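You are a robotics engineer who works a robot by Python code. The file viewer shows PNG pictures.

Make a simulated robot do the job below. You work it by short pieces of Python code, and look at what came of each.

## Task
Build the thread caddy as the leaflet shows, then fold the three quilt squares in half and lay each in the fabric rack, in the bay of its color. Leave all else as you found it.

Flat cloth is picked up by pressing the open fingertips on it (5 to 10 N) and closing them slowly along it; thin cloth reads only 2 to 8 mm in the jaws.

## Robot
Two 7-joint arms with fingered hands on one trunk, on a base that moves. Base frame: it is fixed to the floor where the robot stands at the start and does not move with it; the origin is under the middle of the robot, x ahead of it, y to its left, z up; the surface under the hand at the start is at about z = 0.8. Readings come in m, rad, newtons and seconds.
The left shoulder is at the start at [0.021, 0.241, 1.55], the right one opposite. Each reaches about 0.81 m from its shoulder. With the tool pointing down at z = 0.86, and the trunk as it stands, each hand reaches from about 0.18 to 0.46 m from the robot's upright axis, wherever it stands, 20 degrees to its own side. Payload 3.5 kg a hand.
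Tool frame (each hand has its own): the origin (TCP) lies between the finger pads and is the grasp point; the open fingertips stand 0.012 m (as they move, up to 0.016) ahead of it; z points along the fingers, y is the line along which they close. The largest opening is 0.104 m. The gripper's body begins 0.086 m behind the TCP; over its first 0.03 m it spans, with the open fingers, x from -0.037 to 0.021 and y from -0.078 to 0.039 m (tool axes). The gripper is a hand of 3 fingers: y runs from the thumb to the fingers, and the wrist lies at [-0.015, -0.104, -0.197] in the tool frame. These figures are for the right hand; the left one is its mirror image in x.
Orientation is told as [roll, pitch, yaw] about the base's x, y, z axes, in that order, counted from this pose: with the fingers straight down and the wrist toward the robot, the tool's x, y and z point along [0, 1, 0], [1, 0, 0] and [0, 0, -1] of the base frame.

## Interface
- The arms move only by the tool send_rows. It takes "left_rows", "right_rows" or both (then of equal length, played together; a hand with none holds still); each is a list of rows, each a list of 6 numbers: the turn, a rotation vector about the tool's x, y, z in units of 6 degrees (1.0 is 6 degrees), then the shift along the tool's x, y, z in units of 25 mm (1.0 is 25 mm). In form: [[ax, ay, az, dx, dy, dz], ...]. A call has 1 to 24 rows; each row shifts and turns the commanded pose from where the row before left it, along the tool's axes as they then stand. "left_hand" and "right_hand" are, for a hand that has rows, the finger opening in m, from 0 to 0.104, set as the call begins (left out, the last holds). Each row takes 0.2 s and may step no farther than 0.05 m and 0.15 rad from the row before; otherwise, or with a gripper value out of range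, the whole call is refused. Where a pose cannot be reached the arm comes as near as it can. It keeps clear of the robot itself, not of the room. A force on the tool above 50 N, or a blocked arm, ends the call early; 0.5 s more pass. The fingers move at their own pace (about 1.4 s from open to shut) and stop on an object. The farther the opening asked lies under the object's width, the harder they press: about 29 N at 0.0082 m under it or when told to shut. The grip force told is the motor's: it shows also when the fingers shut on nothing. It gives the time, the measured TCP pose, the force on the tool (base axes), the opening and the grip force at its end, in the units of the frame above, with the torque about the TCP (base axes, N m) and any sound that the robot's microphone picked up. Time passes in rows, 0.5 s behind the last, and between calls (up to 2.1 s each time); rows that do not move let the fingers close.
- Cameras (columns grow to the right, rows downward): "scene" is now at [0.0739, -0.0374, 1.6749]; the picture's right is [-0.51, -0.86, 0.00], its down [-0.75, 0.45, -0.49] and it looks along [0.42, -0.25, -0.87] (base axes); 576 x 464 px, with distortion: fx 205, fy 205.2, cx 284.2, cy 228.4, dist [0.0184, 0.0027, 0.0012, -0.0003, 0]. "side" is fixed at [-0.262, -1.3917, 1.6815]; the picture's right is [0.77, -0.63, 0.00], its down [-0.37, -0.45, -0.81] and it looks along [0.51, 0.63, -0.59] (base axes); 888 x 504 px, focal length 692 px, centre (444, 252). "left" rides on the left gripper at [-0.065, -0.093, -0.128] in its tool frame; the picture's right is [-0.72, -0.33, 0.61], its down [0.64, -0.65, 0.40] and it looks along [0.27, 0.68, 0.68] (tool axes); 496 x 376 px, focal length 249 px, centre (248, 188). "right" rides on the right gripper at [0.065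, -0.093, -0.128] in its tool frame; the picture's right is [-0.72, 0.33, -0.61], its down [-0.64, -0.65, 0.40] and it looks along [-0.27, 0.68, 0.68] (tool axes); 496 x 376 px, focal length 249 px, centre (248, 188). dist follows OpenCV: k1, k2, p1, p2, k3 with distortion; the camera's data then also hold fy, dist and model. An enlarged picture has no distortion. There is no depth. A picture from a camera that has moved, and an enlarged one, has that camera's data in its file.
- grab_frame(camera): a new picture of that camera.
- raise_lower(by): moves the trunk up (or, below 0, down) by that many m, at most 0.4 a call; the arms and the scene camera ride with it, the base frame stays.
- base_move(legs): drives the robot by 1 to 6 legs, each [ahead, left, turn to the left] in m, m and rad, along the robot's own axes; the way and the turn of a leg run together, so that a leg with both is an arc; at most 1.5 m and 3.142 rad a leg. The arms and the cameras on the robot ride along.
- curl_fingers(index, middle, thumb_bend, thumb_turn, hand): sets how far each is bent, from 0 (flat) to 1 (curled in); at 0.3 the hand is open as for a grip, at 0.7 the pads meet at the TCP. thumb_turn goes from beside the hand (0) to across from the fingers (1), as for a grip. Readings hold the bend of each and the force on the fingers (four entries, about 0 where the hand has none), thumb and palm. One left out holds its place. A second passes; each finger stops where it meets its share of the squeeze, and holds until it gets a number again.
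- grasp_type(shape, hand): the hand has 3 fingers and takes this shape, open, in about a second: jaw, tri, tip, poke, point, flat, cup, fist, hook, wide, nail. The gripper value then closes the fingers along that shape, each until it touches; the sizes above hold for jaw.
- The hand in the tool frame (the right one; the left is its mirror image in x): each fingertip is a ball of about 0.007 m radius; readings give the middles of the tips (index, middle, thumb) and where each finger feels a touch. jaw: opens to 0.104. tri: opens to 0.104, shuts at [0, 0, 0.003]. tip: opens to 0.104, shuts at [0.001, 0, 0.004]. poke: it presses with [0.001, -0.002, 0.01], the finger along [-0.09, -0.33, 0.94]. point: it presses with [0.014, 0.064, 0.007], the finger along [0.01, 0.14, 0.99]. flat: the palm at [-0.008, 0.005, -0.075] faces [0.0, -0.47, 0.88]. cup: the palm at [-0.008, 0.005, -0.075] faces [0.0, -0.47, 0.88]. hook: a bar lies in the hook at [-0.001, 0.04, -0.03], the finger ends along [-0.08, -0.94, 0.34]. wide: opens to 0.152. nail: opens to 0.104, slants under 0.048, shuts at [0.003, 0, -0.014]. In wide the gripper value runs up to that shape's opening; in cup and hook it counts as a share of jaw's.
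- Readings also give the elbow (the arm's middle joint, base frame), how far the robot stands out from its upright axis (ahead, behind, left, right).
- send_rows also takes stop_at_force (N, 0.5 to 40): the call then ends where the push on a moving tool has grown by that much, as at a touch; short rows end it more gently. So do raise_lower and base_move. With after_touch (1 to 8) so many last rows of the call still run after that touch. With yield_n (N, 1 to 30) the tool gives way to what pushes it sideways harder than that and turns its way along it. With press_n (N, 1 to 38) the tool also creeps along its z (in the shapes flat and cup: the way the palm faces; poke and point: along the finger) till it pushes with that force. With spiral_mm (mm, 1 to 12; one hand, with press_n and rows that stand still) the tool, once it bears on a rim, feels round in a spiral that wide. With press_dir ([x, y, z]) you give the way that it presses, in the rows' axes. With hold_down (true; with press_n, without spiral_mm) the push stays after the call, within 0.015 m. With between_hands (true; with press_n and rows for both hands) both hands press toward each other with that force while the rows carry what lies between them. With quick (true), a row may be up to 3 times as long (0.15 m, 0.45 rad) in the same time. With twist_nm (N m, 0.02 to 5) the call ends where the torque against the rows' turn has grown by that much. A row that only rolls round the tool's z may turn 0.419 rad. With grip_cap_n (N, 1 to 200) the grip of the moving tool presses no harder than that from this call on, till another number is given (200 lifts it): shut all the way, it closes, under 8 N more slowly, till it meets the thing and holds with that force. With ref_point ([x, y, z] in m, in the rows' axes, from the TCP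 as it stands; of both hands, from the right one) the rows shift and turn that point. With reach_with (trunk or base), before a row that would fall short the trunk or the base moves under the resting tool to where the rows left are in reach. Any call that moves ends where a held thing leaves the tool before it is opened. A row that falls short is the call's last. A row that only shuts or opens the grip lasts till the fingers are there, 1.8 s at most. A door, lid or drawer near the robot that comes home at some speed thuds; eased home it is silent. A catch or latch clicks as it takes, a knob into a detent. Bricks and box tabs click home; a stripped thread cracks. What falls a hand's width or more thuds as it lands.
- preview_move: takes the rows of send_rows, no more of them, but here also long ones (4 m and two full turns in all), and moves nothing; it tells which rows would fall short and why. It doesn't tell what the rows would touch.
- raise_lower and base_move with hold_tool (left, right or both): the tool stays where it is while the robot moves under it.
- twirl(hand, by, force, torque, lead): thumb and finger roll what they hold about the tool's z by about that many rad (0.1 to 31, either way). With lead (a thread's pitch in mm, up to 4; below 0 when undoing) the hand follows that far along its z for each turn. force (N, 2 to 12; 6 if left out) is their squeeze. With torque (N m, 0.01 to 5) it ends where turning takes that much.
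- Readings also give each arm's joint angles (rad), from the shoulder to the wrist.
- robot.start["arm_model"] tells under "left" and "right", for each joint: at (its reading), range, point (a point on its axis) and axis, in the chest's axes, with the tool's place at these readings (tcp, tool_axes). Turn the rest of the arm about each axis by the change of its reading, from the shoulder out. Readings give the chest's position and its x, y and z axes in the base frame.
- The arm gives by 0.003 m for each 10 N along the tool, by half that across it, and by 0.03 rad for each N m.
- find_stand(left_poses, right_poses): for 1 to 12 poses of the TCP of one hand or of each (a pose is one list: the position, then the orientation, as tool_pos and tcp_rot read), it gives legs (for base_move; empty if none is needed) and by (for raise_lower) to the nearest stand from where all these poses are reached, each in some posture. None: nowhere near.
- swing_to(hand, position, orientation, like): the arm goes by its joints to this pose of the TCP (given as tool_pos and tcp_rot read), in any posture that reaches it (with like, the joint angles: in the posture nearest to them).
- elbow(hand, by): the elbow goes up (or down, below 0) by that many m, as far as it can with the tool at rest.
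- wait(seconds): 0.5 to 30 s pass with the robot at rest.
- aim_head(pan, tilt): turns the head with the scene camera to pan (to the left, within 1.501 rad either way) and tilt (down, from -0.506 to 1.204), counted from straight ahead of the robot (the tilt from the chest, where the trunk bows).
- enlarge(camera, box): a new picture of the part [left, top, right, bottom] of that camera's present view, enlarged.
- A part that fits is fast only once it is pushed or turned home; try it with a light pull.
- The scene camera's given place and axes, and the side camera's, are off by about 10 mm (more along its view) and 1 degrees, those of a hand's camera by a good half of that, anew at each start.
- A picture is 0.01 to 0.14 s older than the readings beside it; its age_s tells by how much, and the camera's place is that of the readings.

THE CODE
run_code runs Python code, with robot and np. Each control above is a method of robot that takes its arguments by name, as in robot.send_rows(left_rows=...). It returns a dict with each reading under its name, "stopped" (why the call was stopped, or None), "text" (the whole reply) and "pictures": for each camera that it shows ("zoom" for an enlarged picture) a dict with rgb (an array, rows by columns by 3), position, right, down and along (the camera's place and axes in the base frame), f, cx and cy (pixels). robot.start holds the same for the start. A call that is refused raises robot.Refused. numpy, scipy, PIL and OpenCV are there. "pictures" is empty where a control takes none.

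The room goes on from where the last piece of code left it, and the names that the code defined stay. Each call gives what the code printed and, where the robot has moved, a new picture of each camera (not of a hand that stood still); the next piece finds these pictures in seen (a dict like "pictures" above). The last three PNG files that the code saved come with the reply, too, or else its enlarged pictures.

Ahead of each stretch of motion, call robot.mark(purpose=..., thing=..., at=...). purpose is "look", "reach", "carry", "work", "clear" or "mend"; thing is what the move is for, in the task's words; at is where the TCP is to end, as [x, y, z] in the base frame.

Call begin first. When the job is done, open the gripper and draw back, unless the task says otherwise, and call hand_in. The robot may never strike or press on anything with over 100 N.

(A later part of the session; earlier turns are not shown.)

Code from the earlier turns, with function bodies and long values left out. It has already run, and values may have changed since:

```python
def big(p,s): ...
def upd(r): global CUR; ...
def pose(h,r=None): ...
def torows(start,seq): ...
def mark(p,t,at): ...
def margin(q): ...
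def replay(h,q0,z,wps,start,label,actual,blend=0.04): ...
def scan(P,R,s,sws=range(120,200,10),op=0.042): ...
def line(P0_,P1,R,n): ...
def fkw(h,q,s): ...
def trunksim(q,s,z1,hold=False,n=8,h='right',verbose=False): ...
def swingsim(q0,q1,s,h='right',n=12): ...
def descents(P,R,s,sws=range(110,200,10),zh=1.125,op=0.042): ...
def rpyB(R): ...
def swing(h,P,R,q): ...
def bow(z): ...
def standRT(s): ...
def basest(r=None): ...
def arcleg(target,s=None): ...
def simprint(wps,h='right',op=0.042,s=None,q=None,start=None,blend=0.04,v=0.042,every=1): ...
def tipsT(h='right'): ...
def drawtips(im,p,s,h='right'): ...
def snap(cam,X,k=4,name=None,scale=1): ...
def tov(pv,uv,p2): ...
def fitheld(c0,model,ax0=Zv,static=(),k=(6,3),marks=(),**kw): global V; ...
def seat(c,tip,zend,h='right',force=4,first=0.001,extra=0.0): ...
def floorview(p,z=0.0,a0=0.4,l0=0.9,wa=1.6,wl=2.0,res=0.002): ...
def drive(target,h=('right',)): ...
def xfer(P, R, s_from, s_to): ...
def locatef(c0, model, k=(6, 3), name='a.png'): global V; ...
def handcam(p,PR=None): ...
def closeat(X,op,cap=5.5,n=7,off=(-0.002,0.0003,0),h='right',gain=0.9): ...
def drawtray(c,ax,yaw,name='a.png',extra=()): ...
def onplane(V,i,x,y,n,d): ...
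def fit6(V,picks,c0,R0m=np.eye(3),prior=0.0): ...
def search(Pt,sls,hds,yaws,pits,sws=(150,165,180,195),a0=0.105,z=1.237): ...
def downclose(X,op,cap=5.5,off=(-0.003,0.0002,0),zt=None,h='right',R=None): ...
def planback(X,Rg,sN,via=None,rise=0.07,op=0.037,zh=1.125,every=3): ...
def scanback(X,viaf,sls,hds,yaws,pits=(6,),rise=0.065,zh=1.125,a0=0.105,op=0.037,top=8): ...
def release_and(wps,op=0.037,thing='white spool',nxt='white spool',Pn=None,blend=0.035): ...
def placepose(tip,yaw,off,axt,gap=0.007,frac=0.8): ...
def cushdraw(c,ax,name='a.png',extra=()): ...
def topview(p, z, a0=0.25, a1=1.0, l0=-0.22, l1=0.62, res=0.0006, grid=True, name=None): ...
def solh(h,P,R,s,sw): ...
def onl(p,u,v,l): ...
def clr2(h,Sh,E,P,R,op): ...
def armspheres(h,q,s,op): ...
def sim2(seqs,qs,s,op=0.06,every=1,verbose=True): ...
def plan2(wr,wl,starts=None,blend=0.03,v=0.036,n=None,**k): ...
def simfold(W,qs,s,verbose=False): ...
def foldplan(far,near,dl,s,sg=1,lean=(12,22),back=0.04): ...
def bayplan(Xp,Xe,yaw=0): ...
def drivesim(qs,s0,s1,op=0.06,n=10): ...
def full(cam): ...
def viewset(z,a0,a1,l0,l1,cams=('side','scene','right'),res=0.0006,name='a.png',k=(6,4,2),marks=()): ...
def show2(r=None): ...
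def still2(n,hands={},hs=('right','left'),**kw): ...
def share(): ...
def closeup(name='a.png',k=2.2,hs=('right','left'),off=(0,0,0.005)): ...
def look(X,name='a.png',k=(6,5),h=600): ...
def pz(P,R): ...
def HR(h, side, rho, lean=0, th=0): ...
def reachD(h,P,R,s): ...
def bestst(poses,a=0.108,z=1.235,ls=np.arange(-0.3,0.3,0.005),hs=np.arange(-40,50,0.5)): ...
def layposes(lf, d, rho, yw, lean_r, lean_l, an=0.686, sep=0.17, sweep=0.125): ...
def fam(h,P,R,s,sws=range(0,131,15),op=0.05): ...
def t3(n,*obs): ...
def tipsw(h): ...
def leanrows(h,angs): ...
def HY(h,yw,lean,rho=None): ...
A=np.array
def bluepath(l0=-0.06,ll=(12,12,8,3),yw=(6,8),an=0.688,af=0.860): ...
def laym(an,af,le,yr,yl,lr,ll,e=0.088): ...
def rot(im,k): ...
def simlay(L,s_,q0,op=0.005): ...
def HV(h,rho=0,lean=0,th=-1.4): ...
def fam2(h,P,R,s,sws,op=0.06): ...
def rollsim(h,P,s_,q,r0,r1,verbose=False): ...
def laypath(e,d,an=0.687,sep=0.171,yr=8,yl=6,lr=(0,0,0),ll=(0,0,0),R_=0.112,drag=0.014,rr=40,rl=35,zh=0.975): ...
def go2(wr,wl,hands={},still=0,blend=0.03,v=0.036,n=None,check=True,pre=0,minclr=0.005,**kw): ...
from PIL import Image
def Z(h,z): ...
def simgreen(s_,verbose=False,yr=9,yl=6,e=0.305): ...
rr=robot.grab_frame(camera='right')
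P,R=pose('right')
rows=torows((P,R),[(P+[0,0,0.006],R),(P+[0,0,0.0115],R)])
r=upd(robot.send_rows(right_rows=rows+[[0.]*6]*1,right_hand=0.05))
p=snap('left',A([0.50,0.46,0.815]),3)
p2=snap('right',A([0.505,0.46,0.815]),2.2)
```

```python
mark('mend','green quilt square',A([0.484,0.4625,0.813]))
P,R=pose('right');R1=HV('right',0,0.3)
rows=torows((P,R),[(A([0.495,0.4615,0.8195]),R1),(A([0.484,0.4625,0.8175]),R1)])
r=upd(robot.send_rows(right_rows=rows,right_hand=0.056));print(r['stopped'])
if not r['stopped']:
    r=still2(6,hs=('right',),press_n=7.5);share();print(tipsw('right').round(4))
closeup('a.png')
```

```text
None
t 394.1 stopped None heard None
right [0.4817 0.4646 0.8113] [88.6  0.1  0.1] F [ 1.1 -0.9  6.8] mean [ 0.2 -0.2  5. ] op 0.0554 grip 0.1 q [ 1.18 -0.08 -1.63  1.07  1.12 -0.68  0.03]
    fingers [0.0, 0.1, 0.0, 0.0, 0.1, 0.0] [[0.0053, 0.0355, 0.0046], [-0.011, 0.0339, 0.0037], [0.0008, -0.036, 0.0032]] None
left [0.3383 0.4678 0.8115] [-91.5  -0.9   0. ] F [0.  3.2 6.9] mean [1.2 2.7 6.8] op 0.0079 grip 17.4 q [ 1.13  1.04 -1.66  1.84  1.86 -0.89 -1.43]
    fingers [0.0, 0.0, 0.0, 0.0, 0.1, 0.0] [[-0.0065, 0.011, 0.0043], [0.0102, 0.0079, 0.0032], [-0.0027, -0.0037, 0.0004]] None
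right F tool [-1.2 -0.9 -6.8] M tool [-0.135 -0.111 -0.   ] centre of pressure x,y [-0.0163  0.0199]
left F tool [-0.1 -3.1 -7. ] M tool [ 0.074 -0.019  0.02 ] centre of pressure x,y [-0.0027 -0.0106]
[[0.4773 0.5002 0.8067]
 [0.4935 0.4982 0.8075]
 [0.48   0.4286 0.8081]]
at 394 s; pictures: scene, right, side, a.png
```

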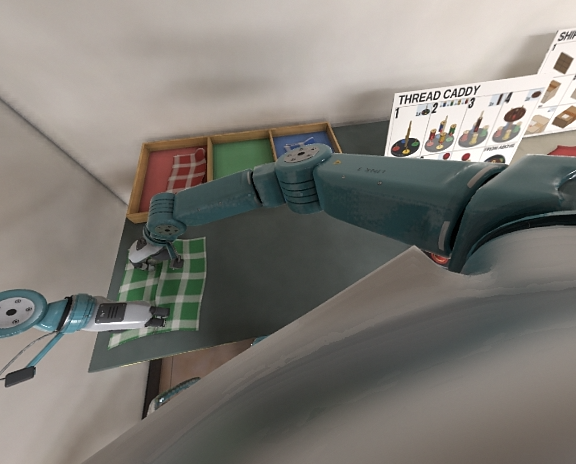

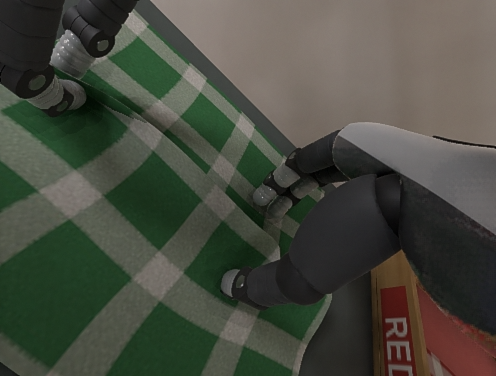

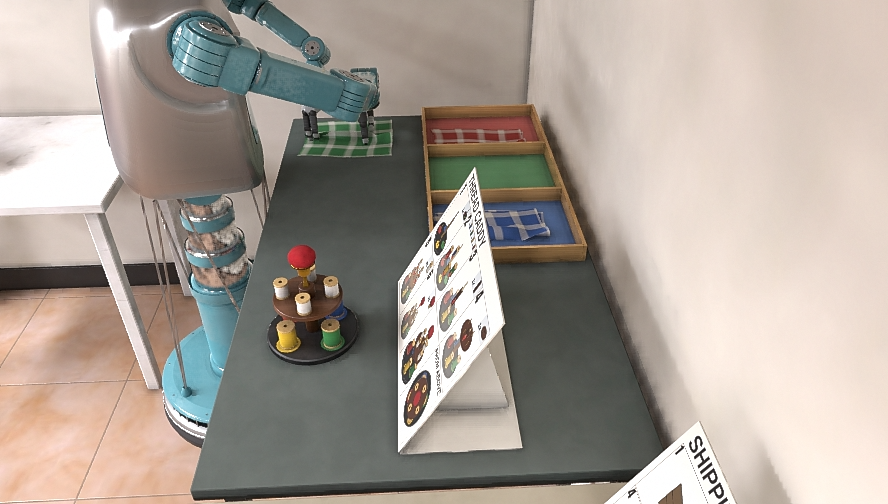

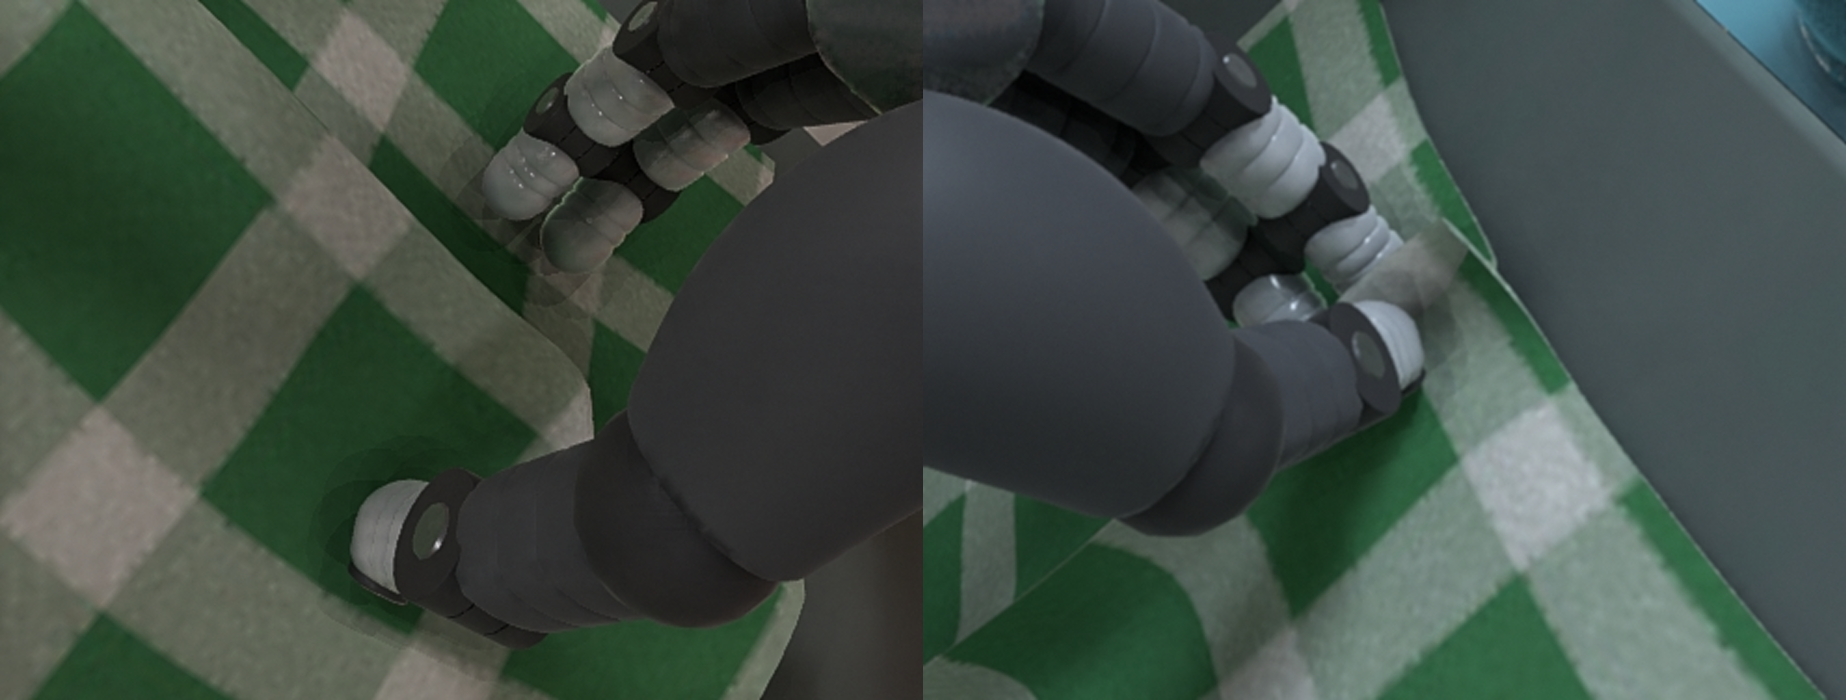

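```python
r=still2(12,hands={'right':0.0},hs=('right',),press_n=7.0,grip_cap_n=18);share();print(tipsw('right').round(4))
look(A([0.49,0.46,0.815]),'a.png',k=(8,6),h=620)
p=snap('left',A([0.49,0.46,0.815]),3);p2=snap('right',A([0.485,0.46,0.815]),2.2);Image.fromarray(np.hstack([big(x,700/x['rgb'].shape[0])[:699] for x in(p,p2)])).save('b.png')
viewset(0.803,0.27,0.60,0.32,0.61,cams=('side','scene','right'),res=0.00055,name='c.png',k=(6,4,2))
```

```text
t 397.0 stopped None heard None
right [0.4817 0.4641 0.8118] [88.7  0.3  0.3] F [-0.1 -0.5  6.1] mean [0.5 0.6 7.2] op 0.03 grip 18.3 q [ 1.18 -0.08 -1.63  1.07  1.12 -0.68  0.03]
    fingers [0.0, 0.1, 0.1, 0.0, 0.0, 0.0] [[0.006, 0.0221, 0.0037], [-0.0103, 0.033, 0.0042], [-0.0003, -0.0167, 0.0031]] None
left [0.3382 0.4678 0.8114] [-91.5  -0.9   0. ] F [-0.3  2.3  5.8] mean [1.2 2.6 6.6] op 0.0079 grip 18.1 q [ 1.13  1.04 -1.66  1.84  1.86 -0.89 -1.43]
    fingers [0.0, 0.0, 0.0, 0.1, 0.0, 0.0] [[-0.0065, 0.011, 0.0043], [0.0102, 0.0079, 0.0032], [-0.0027, -0.0037, 0.0004]] None
right F tool [ 0.2 -0.5 -6.1] M tool [-0.048 -0.014 -0.02 ] centre of pressure x,y [-0.0022  0.0079]
left F tool [-0.4 -2.2 -5.8] M tool [ 0.013 -0.047 -0.051] centre of pressure x,y [-0.0081 -0.0023]
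[[0.4762 0.4863 0.808 ]
 [0.4928 0.4968 0.8074]
 [0.4816 0.4474 0.8088]]
at 398 s; pictures: scene, right, side, a.png, b.png, c.png
```

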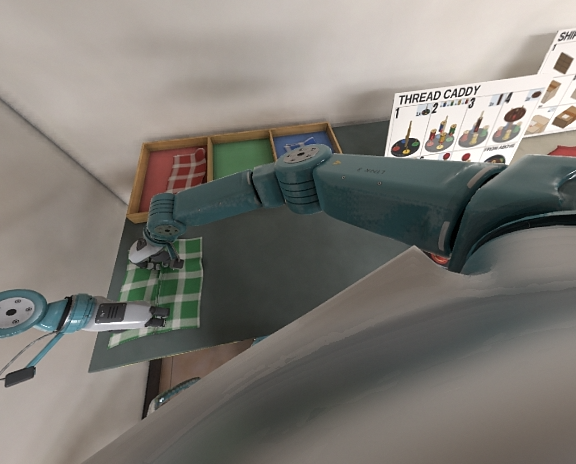

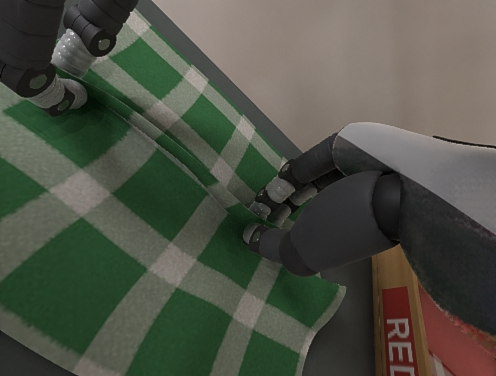

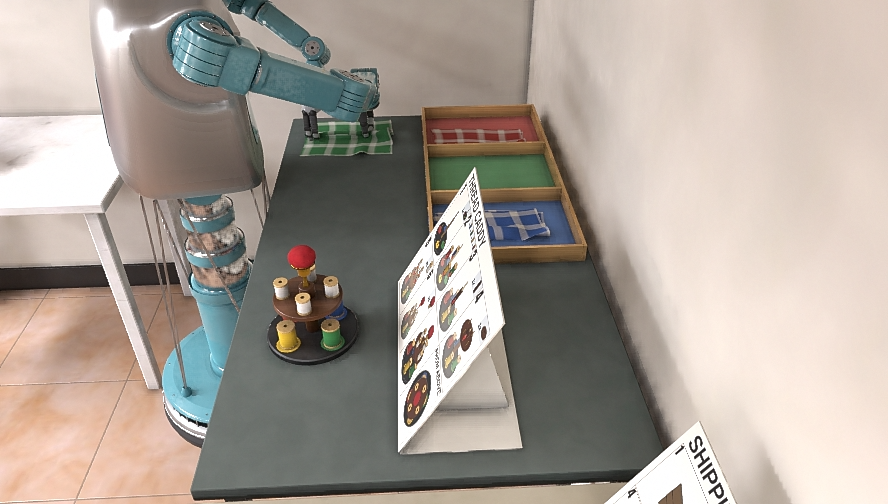

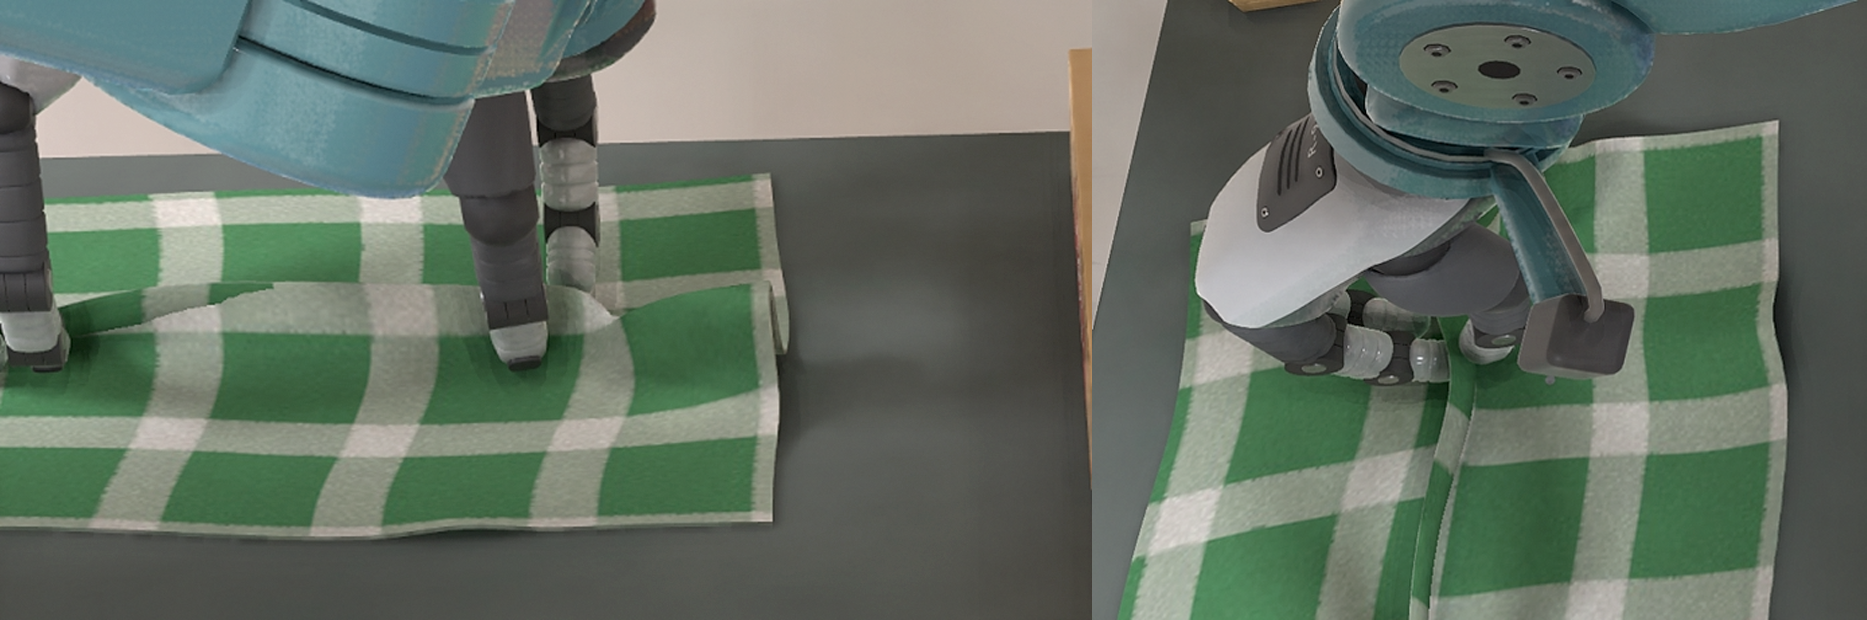

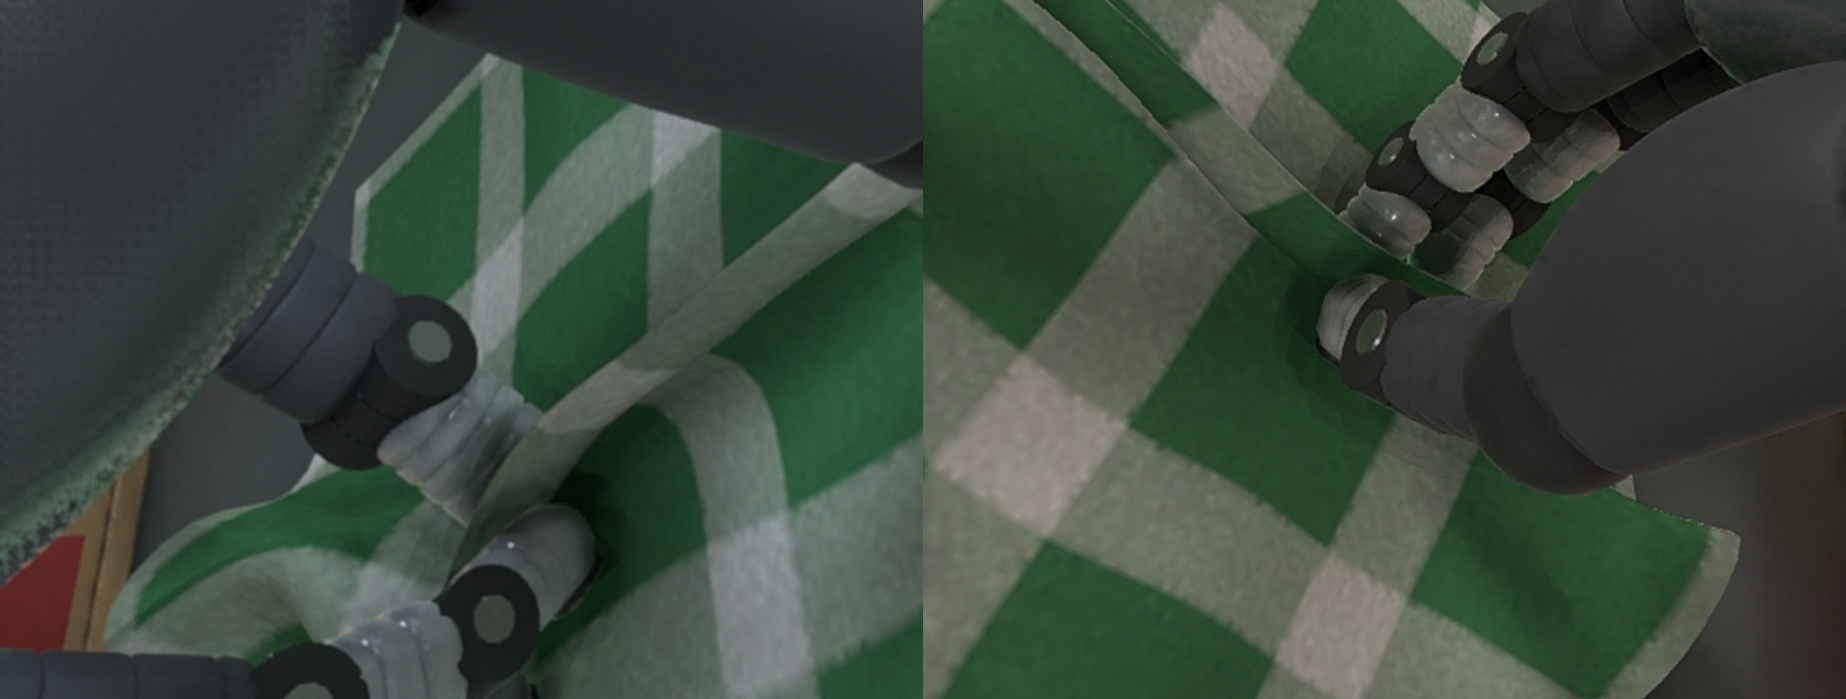

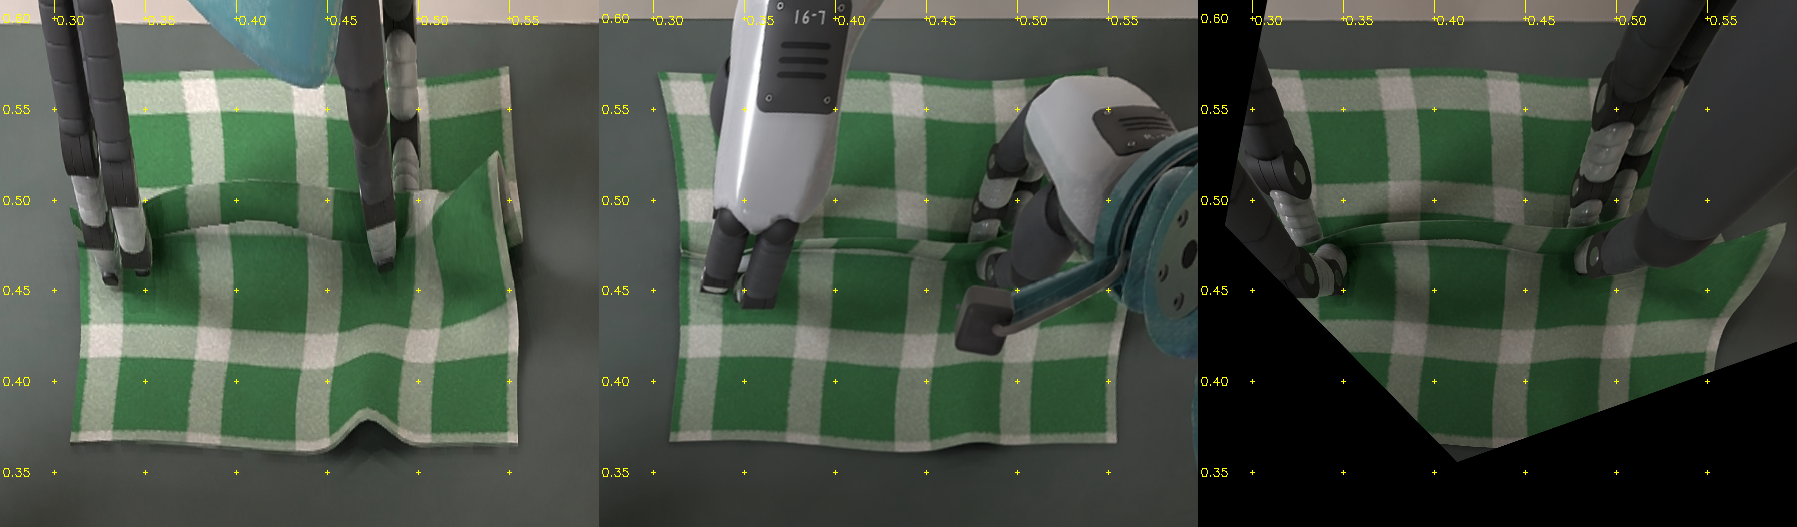

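```python
r=upd(robot.wait(seconds=0.5));show2(r)
print(tipsw('right').round(4))
```

```text
t 398.2 stopped None heard None
right [0.484  0.4637 0.8113] [88.7  0.1  0.3] F [1.3 1.9 4.7] mean [0.4 1.2 3.8] op 0.0171 grip 18.1 q [ 1.18 -0.08 -1.63  1.06  1.12 -0.68  0.03]
    fingers [0.0, 0.0, 0.1, 0.0, 0.0, 0.1] [[0.0064, 0.0123, 0.0028], [-0.0102, 0.0197, 0.0012], [0.0015, -0.0004, -0.0011]] None
left [0.3383 0.4678 0.8115] [-91.5  -0.9   0. ] F [-0.8  2.6  6.4] mean [1.2 2.7 6.9] op 0.0079 grip 18.7 q [ 1.13  1.04 -1.66  1.84  1.86 -0.89 -1.43]
    fingers [0.0, 0.0, 0.0, 0.1, 0.0, 0.1] [[-0.0065, 0.011, 0.0043], [0.0102, 0.0079, 0.0032], [-0.0027, -0.0037, 0.0004]] None
[[0.4778 0.4762 0.8085]
 [0.4946 0.4832 0.81  ]
 [0.4825 0.4634 0.8124]]
at 398 s; pictures: scene, right, side
```

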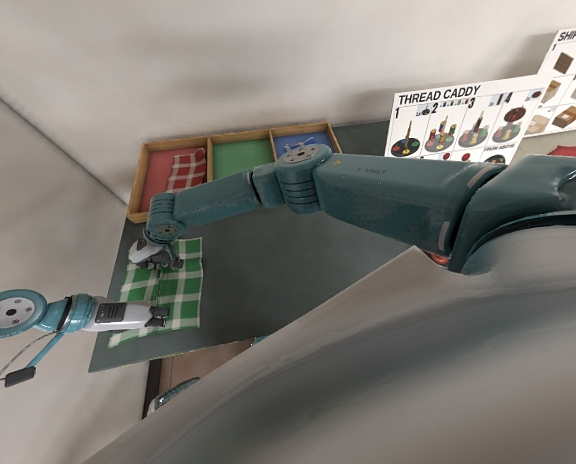

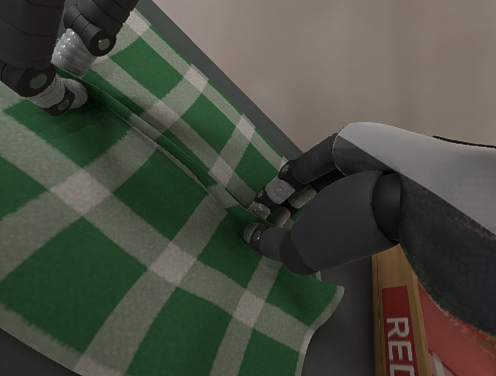

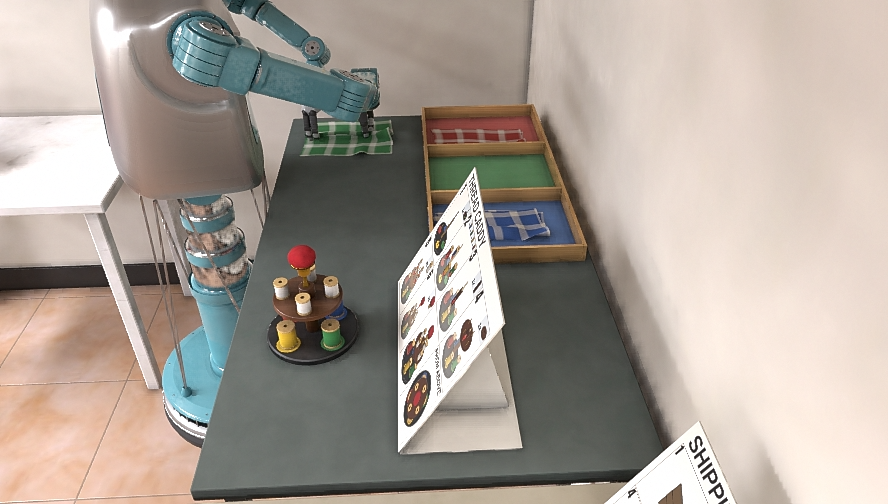

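```python
r=still2(3,hands={'right':0.04},hs=('right',),press_n=6.0);share();print(tipsw('right').round(4))
look(A([0.49,0.46,0.815]),'a.png',k=(8,6),h=620)
p=snap('left',A([0.49,0.46,0.815]),3);p2=snap('right',A([0.485,0.46,0.815]),2.2);Image.fromarray(np.hstack([big(x,700/x['rgb'].shape[0])[:699] for x in(p,p2)])).save('b.png')
viewset(0.803,0.27,0.60,0.32,0.61,cams=('side','scene','right'),res=0.00055,name='c.png',k=(6,4,2))
```

```text
t 400.1 stopped None heard None
right [0.4837 0.464  0.8114] [88.7  0.1  0.2] F [ 0.5 -0.1  4.5] mean [-0.7 -0.6  5.6] op 0.0304 grip 0.1 q [ 1.18 -0.08 -1.63  1.06  1.12 -0.68  0.03]
    fingers [0.0, 0.0, 0.0, 0.1, 0.0, 0.1] [[0.0065, 0.0187, 0.0028], [-0.0115, 0.0232, 0.0029], [0.0007, -0.0133, 0.001]] None
left [0.3383 0.4679 0.8115] [-91.5  -0.9   0. ] F [-1.1  1.9  6.1] mean [1.4 2.5 6.5] op 0.0079 grip 17.7 q [ 1.13  1.04 -1.66  1.84  1.86 -0.89 -1.43]
    fingers [0.0, 0.1, 0.1, 0.0, 0.0, 0.0] [[-0.0065, 0.011, 0.0043], [0.0102, 0.0079, 0.0032], [-0.0027, -0.0037, 0.0004]] None
right F tool [-0.5 -0.1 -4.5] M tool [-0.133 -0.075 -0.   ] centre of pressure x,y [-0.0167  0.0294]
left F tool [-1.2 -1.8 -6.1] M tool [ 0.056 -0.042 -0.011] centre of pressure x,y [-0.0069 -0.0091]
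[[0.4776 0.4829 0.8086]
 [0.4957 0.487  0.8084]
 [0.4827 0.4508 0.8104]]
at 400 s; pictures: scene, right, side, a.png, b.png, c.png
```

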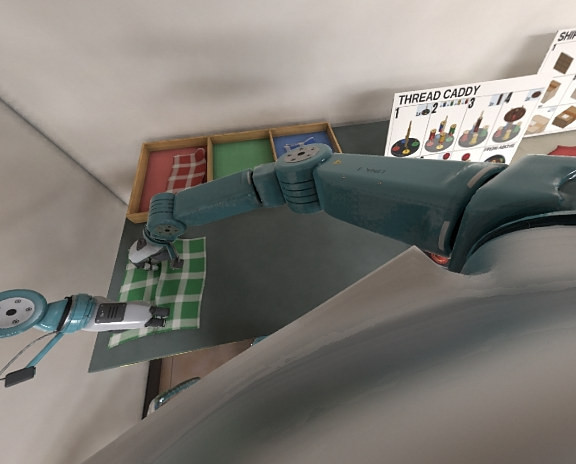

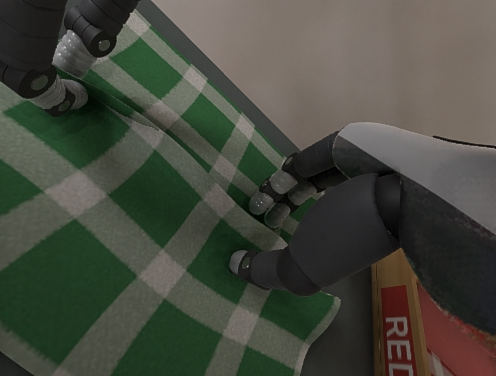

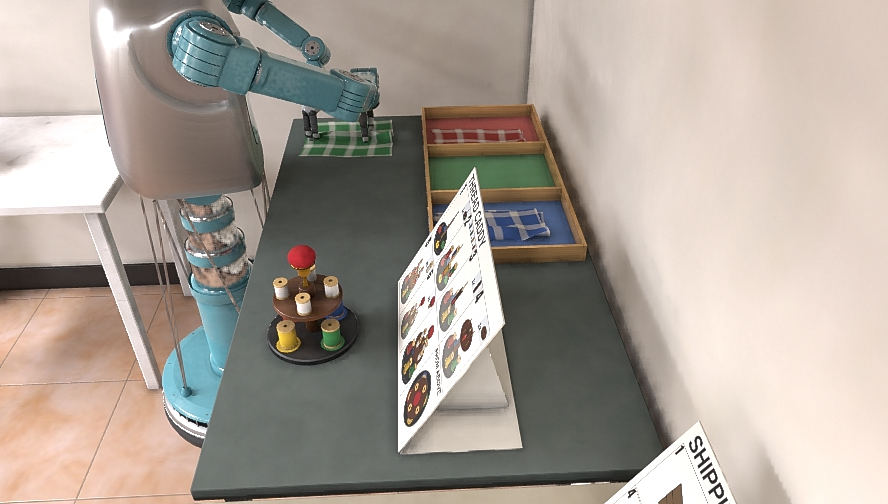

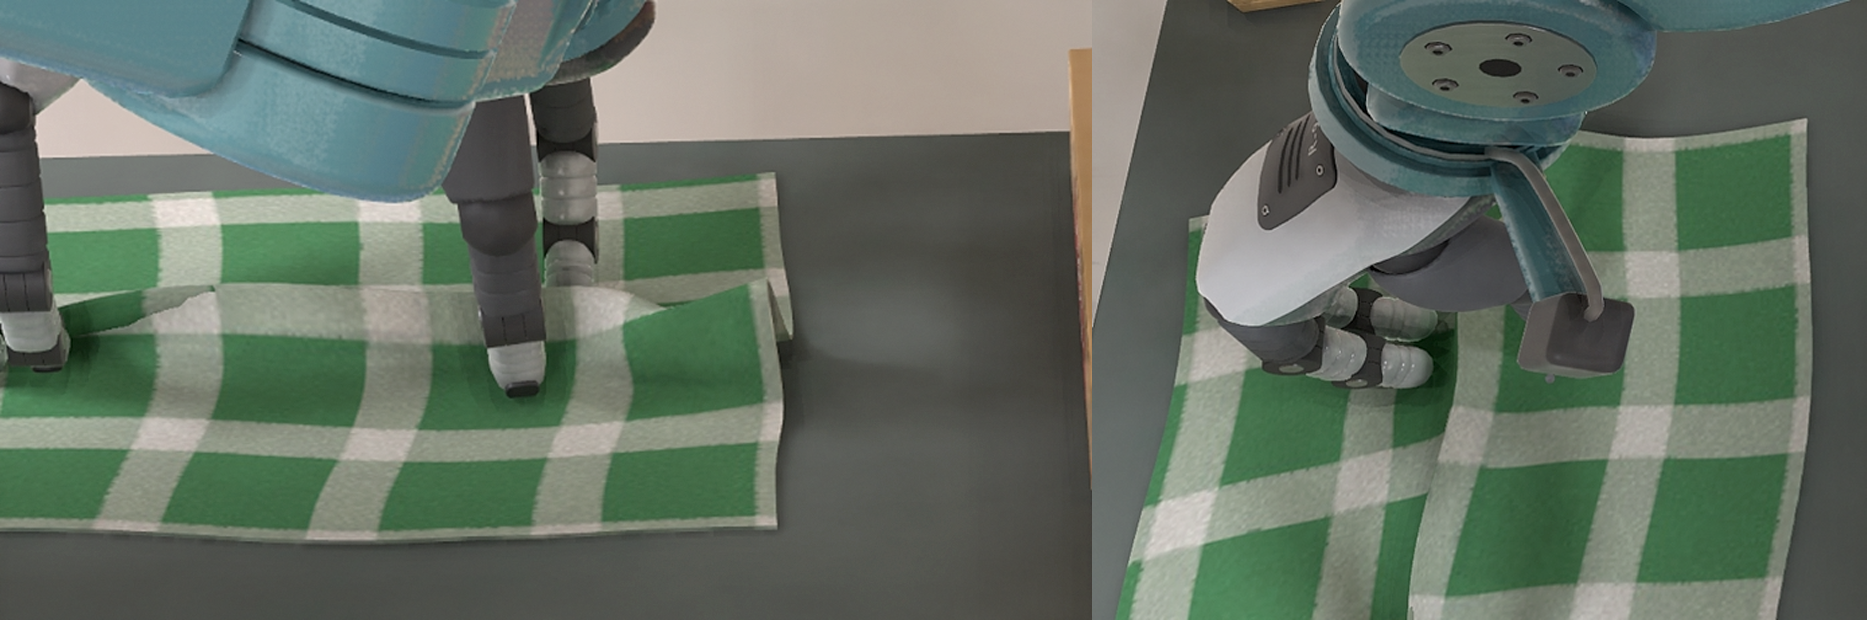

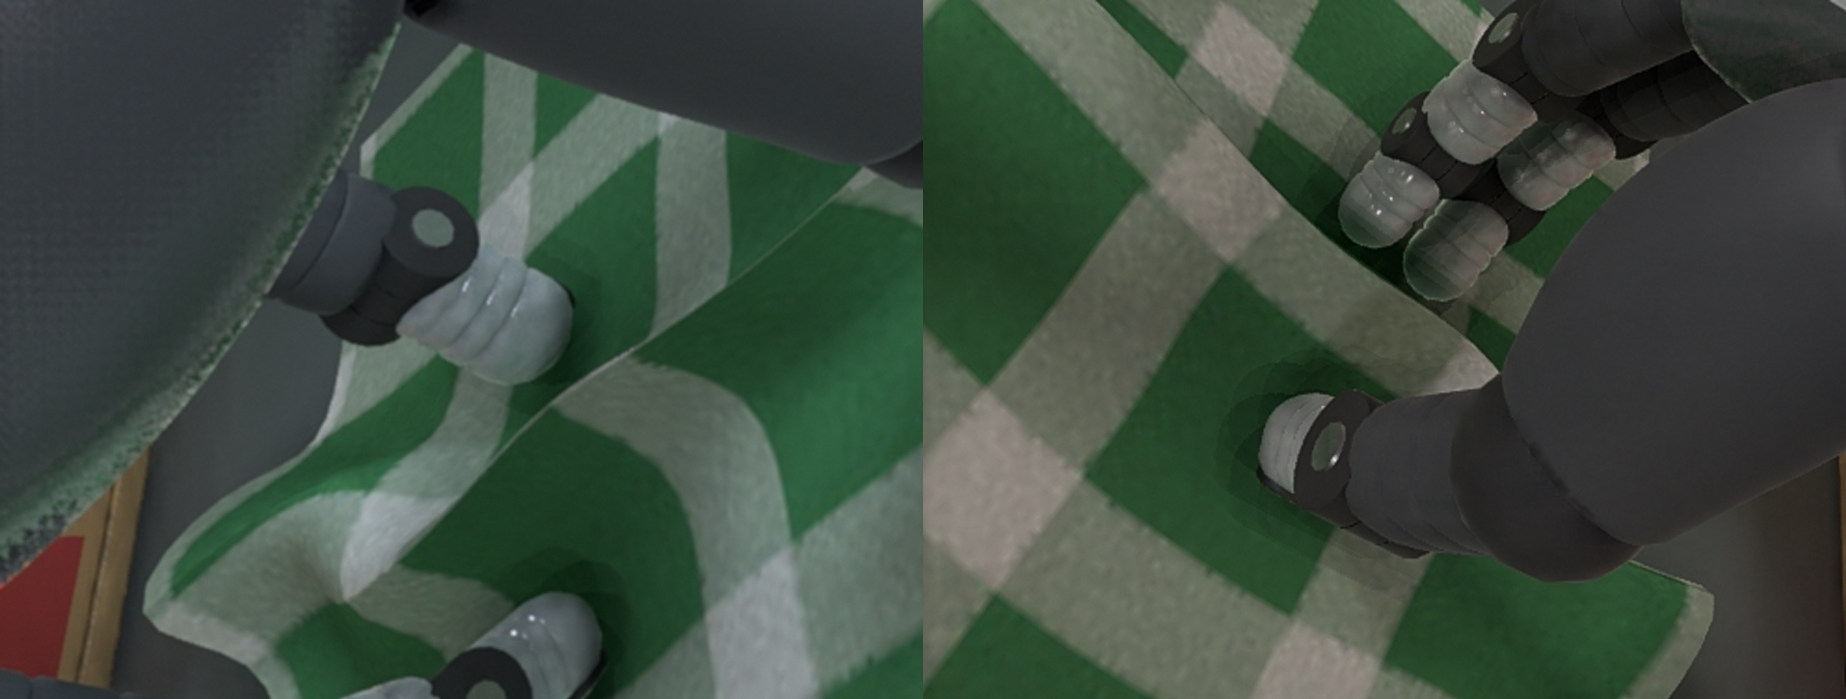

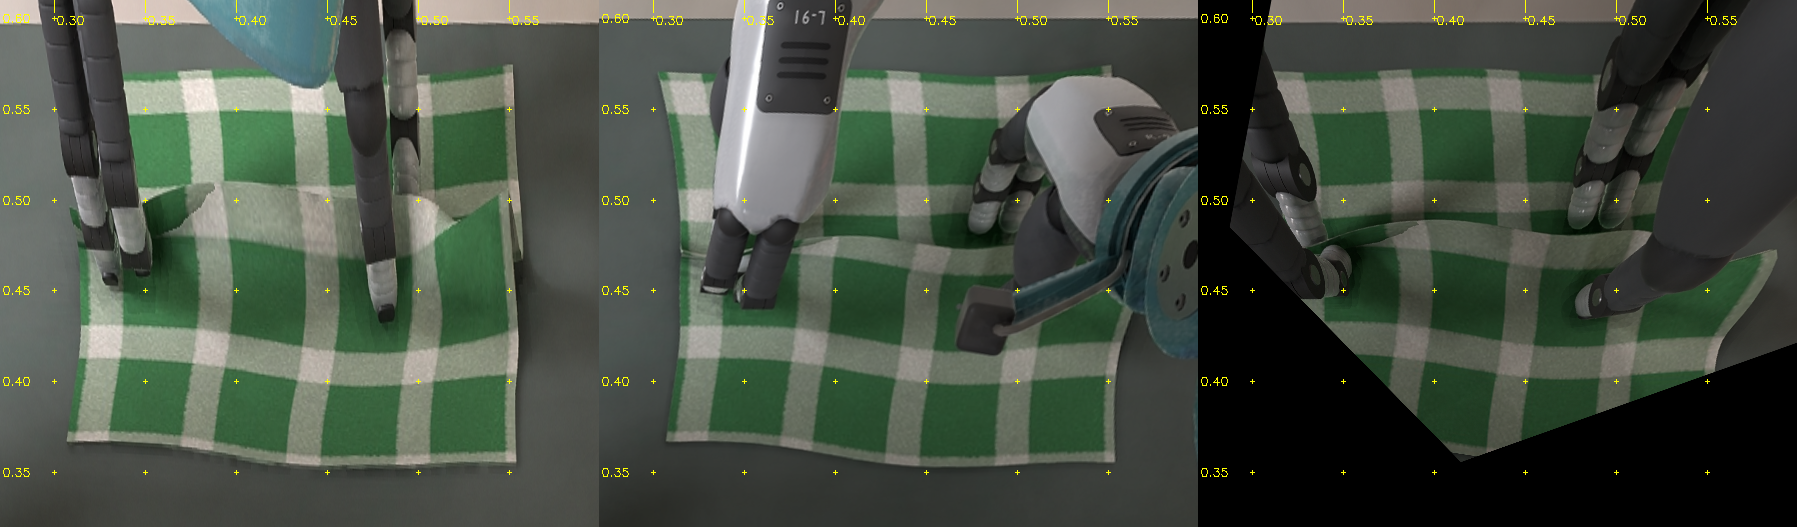

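```python
r=still2(5,hands={'right':0.068},hs=('right',),press_n=6.0);share();print(tipsw('right').round(4))
look(A([0.49,0.46,0.815]),'a.png',k=(8,6),h=620)
p=snap('left',A([0.49,0.46,0.815]),3);p2=snap('right',A([0.485,0.46,0.815]),2.2);Image.fromarray(np.hstack([big(x,700/x['rgb'].shape[0])[:699] for x in(p,p2)])).save('b.png')
viewset(0.803,0.27,0.60,0.32,0.61,cams=('side','scene','right'),res=0.00055,name='c.png',k=(6,4,2))
```

```text
t 402.3 stopped None heard None
right [0.4822 0.4646 0.8108] [88.7 -0.1  0.2] F [-0.1  2.2  4.7] mean [ 0.2 -0.1  5. ] op 0.0412 grip 2.7 q [ 1.18 -0.08 -1.63  1.06  1.12 -0.68  0.03]
    fingers [0.0, 0.0, 0.0, 0.1, 0.0, 0.1] [[0.0059, 0.0265, 0.003], [-0.0107, 0.0325, 0.0037], [-0.0003, -0.022, 0.0014]] None
left [0.3383 0.4679 0.8114] [-91.5  -1.    0. ] F [-0.2  3.   5.9] mean [1.2 2.5 6.4] op 0.0076 grip 18.0 q [ 1.13  1.04 -1.66  1.84  1.86 -0.89 -1.43]
    fingers [0.0, 0.0, 0.1, 0.0, 0.0, 0.0] [[-0.0065, 0.011, 0.0043], [0.0102, 0.0079, 0.0032], [-0.0027, -0.0037, 0.0004]] None
right F tool [ 0.2  2.2 -4.7] M tool [-0.17  -0.009 -0.031] centre of pressure x,y [-0.0018  0.0362]
left F tool [-0.3 -2.9 -6. ] M tool [ 0.034 -0.039  0.029] centre of pressure x,y [-0.0065 -0.0056]
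[[0.4769 0.4912 0.8079]
 [0.4937 0.4968 0.8071]
 [0.482  0.4426 0.8094]]
at 402 s; pictures: scene, right, side, a.png, b.png, c.png
```

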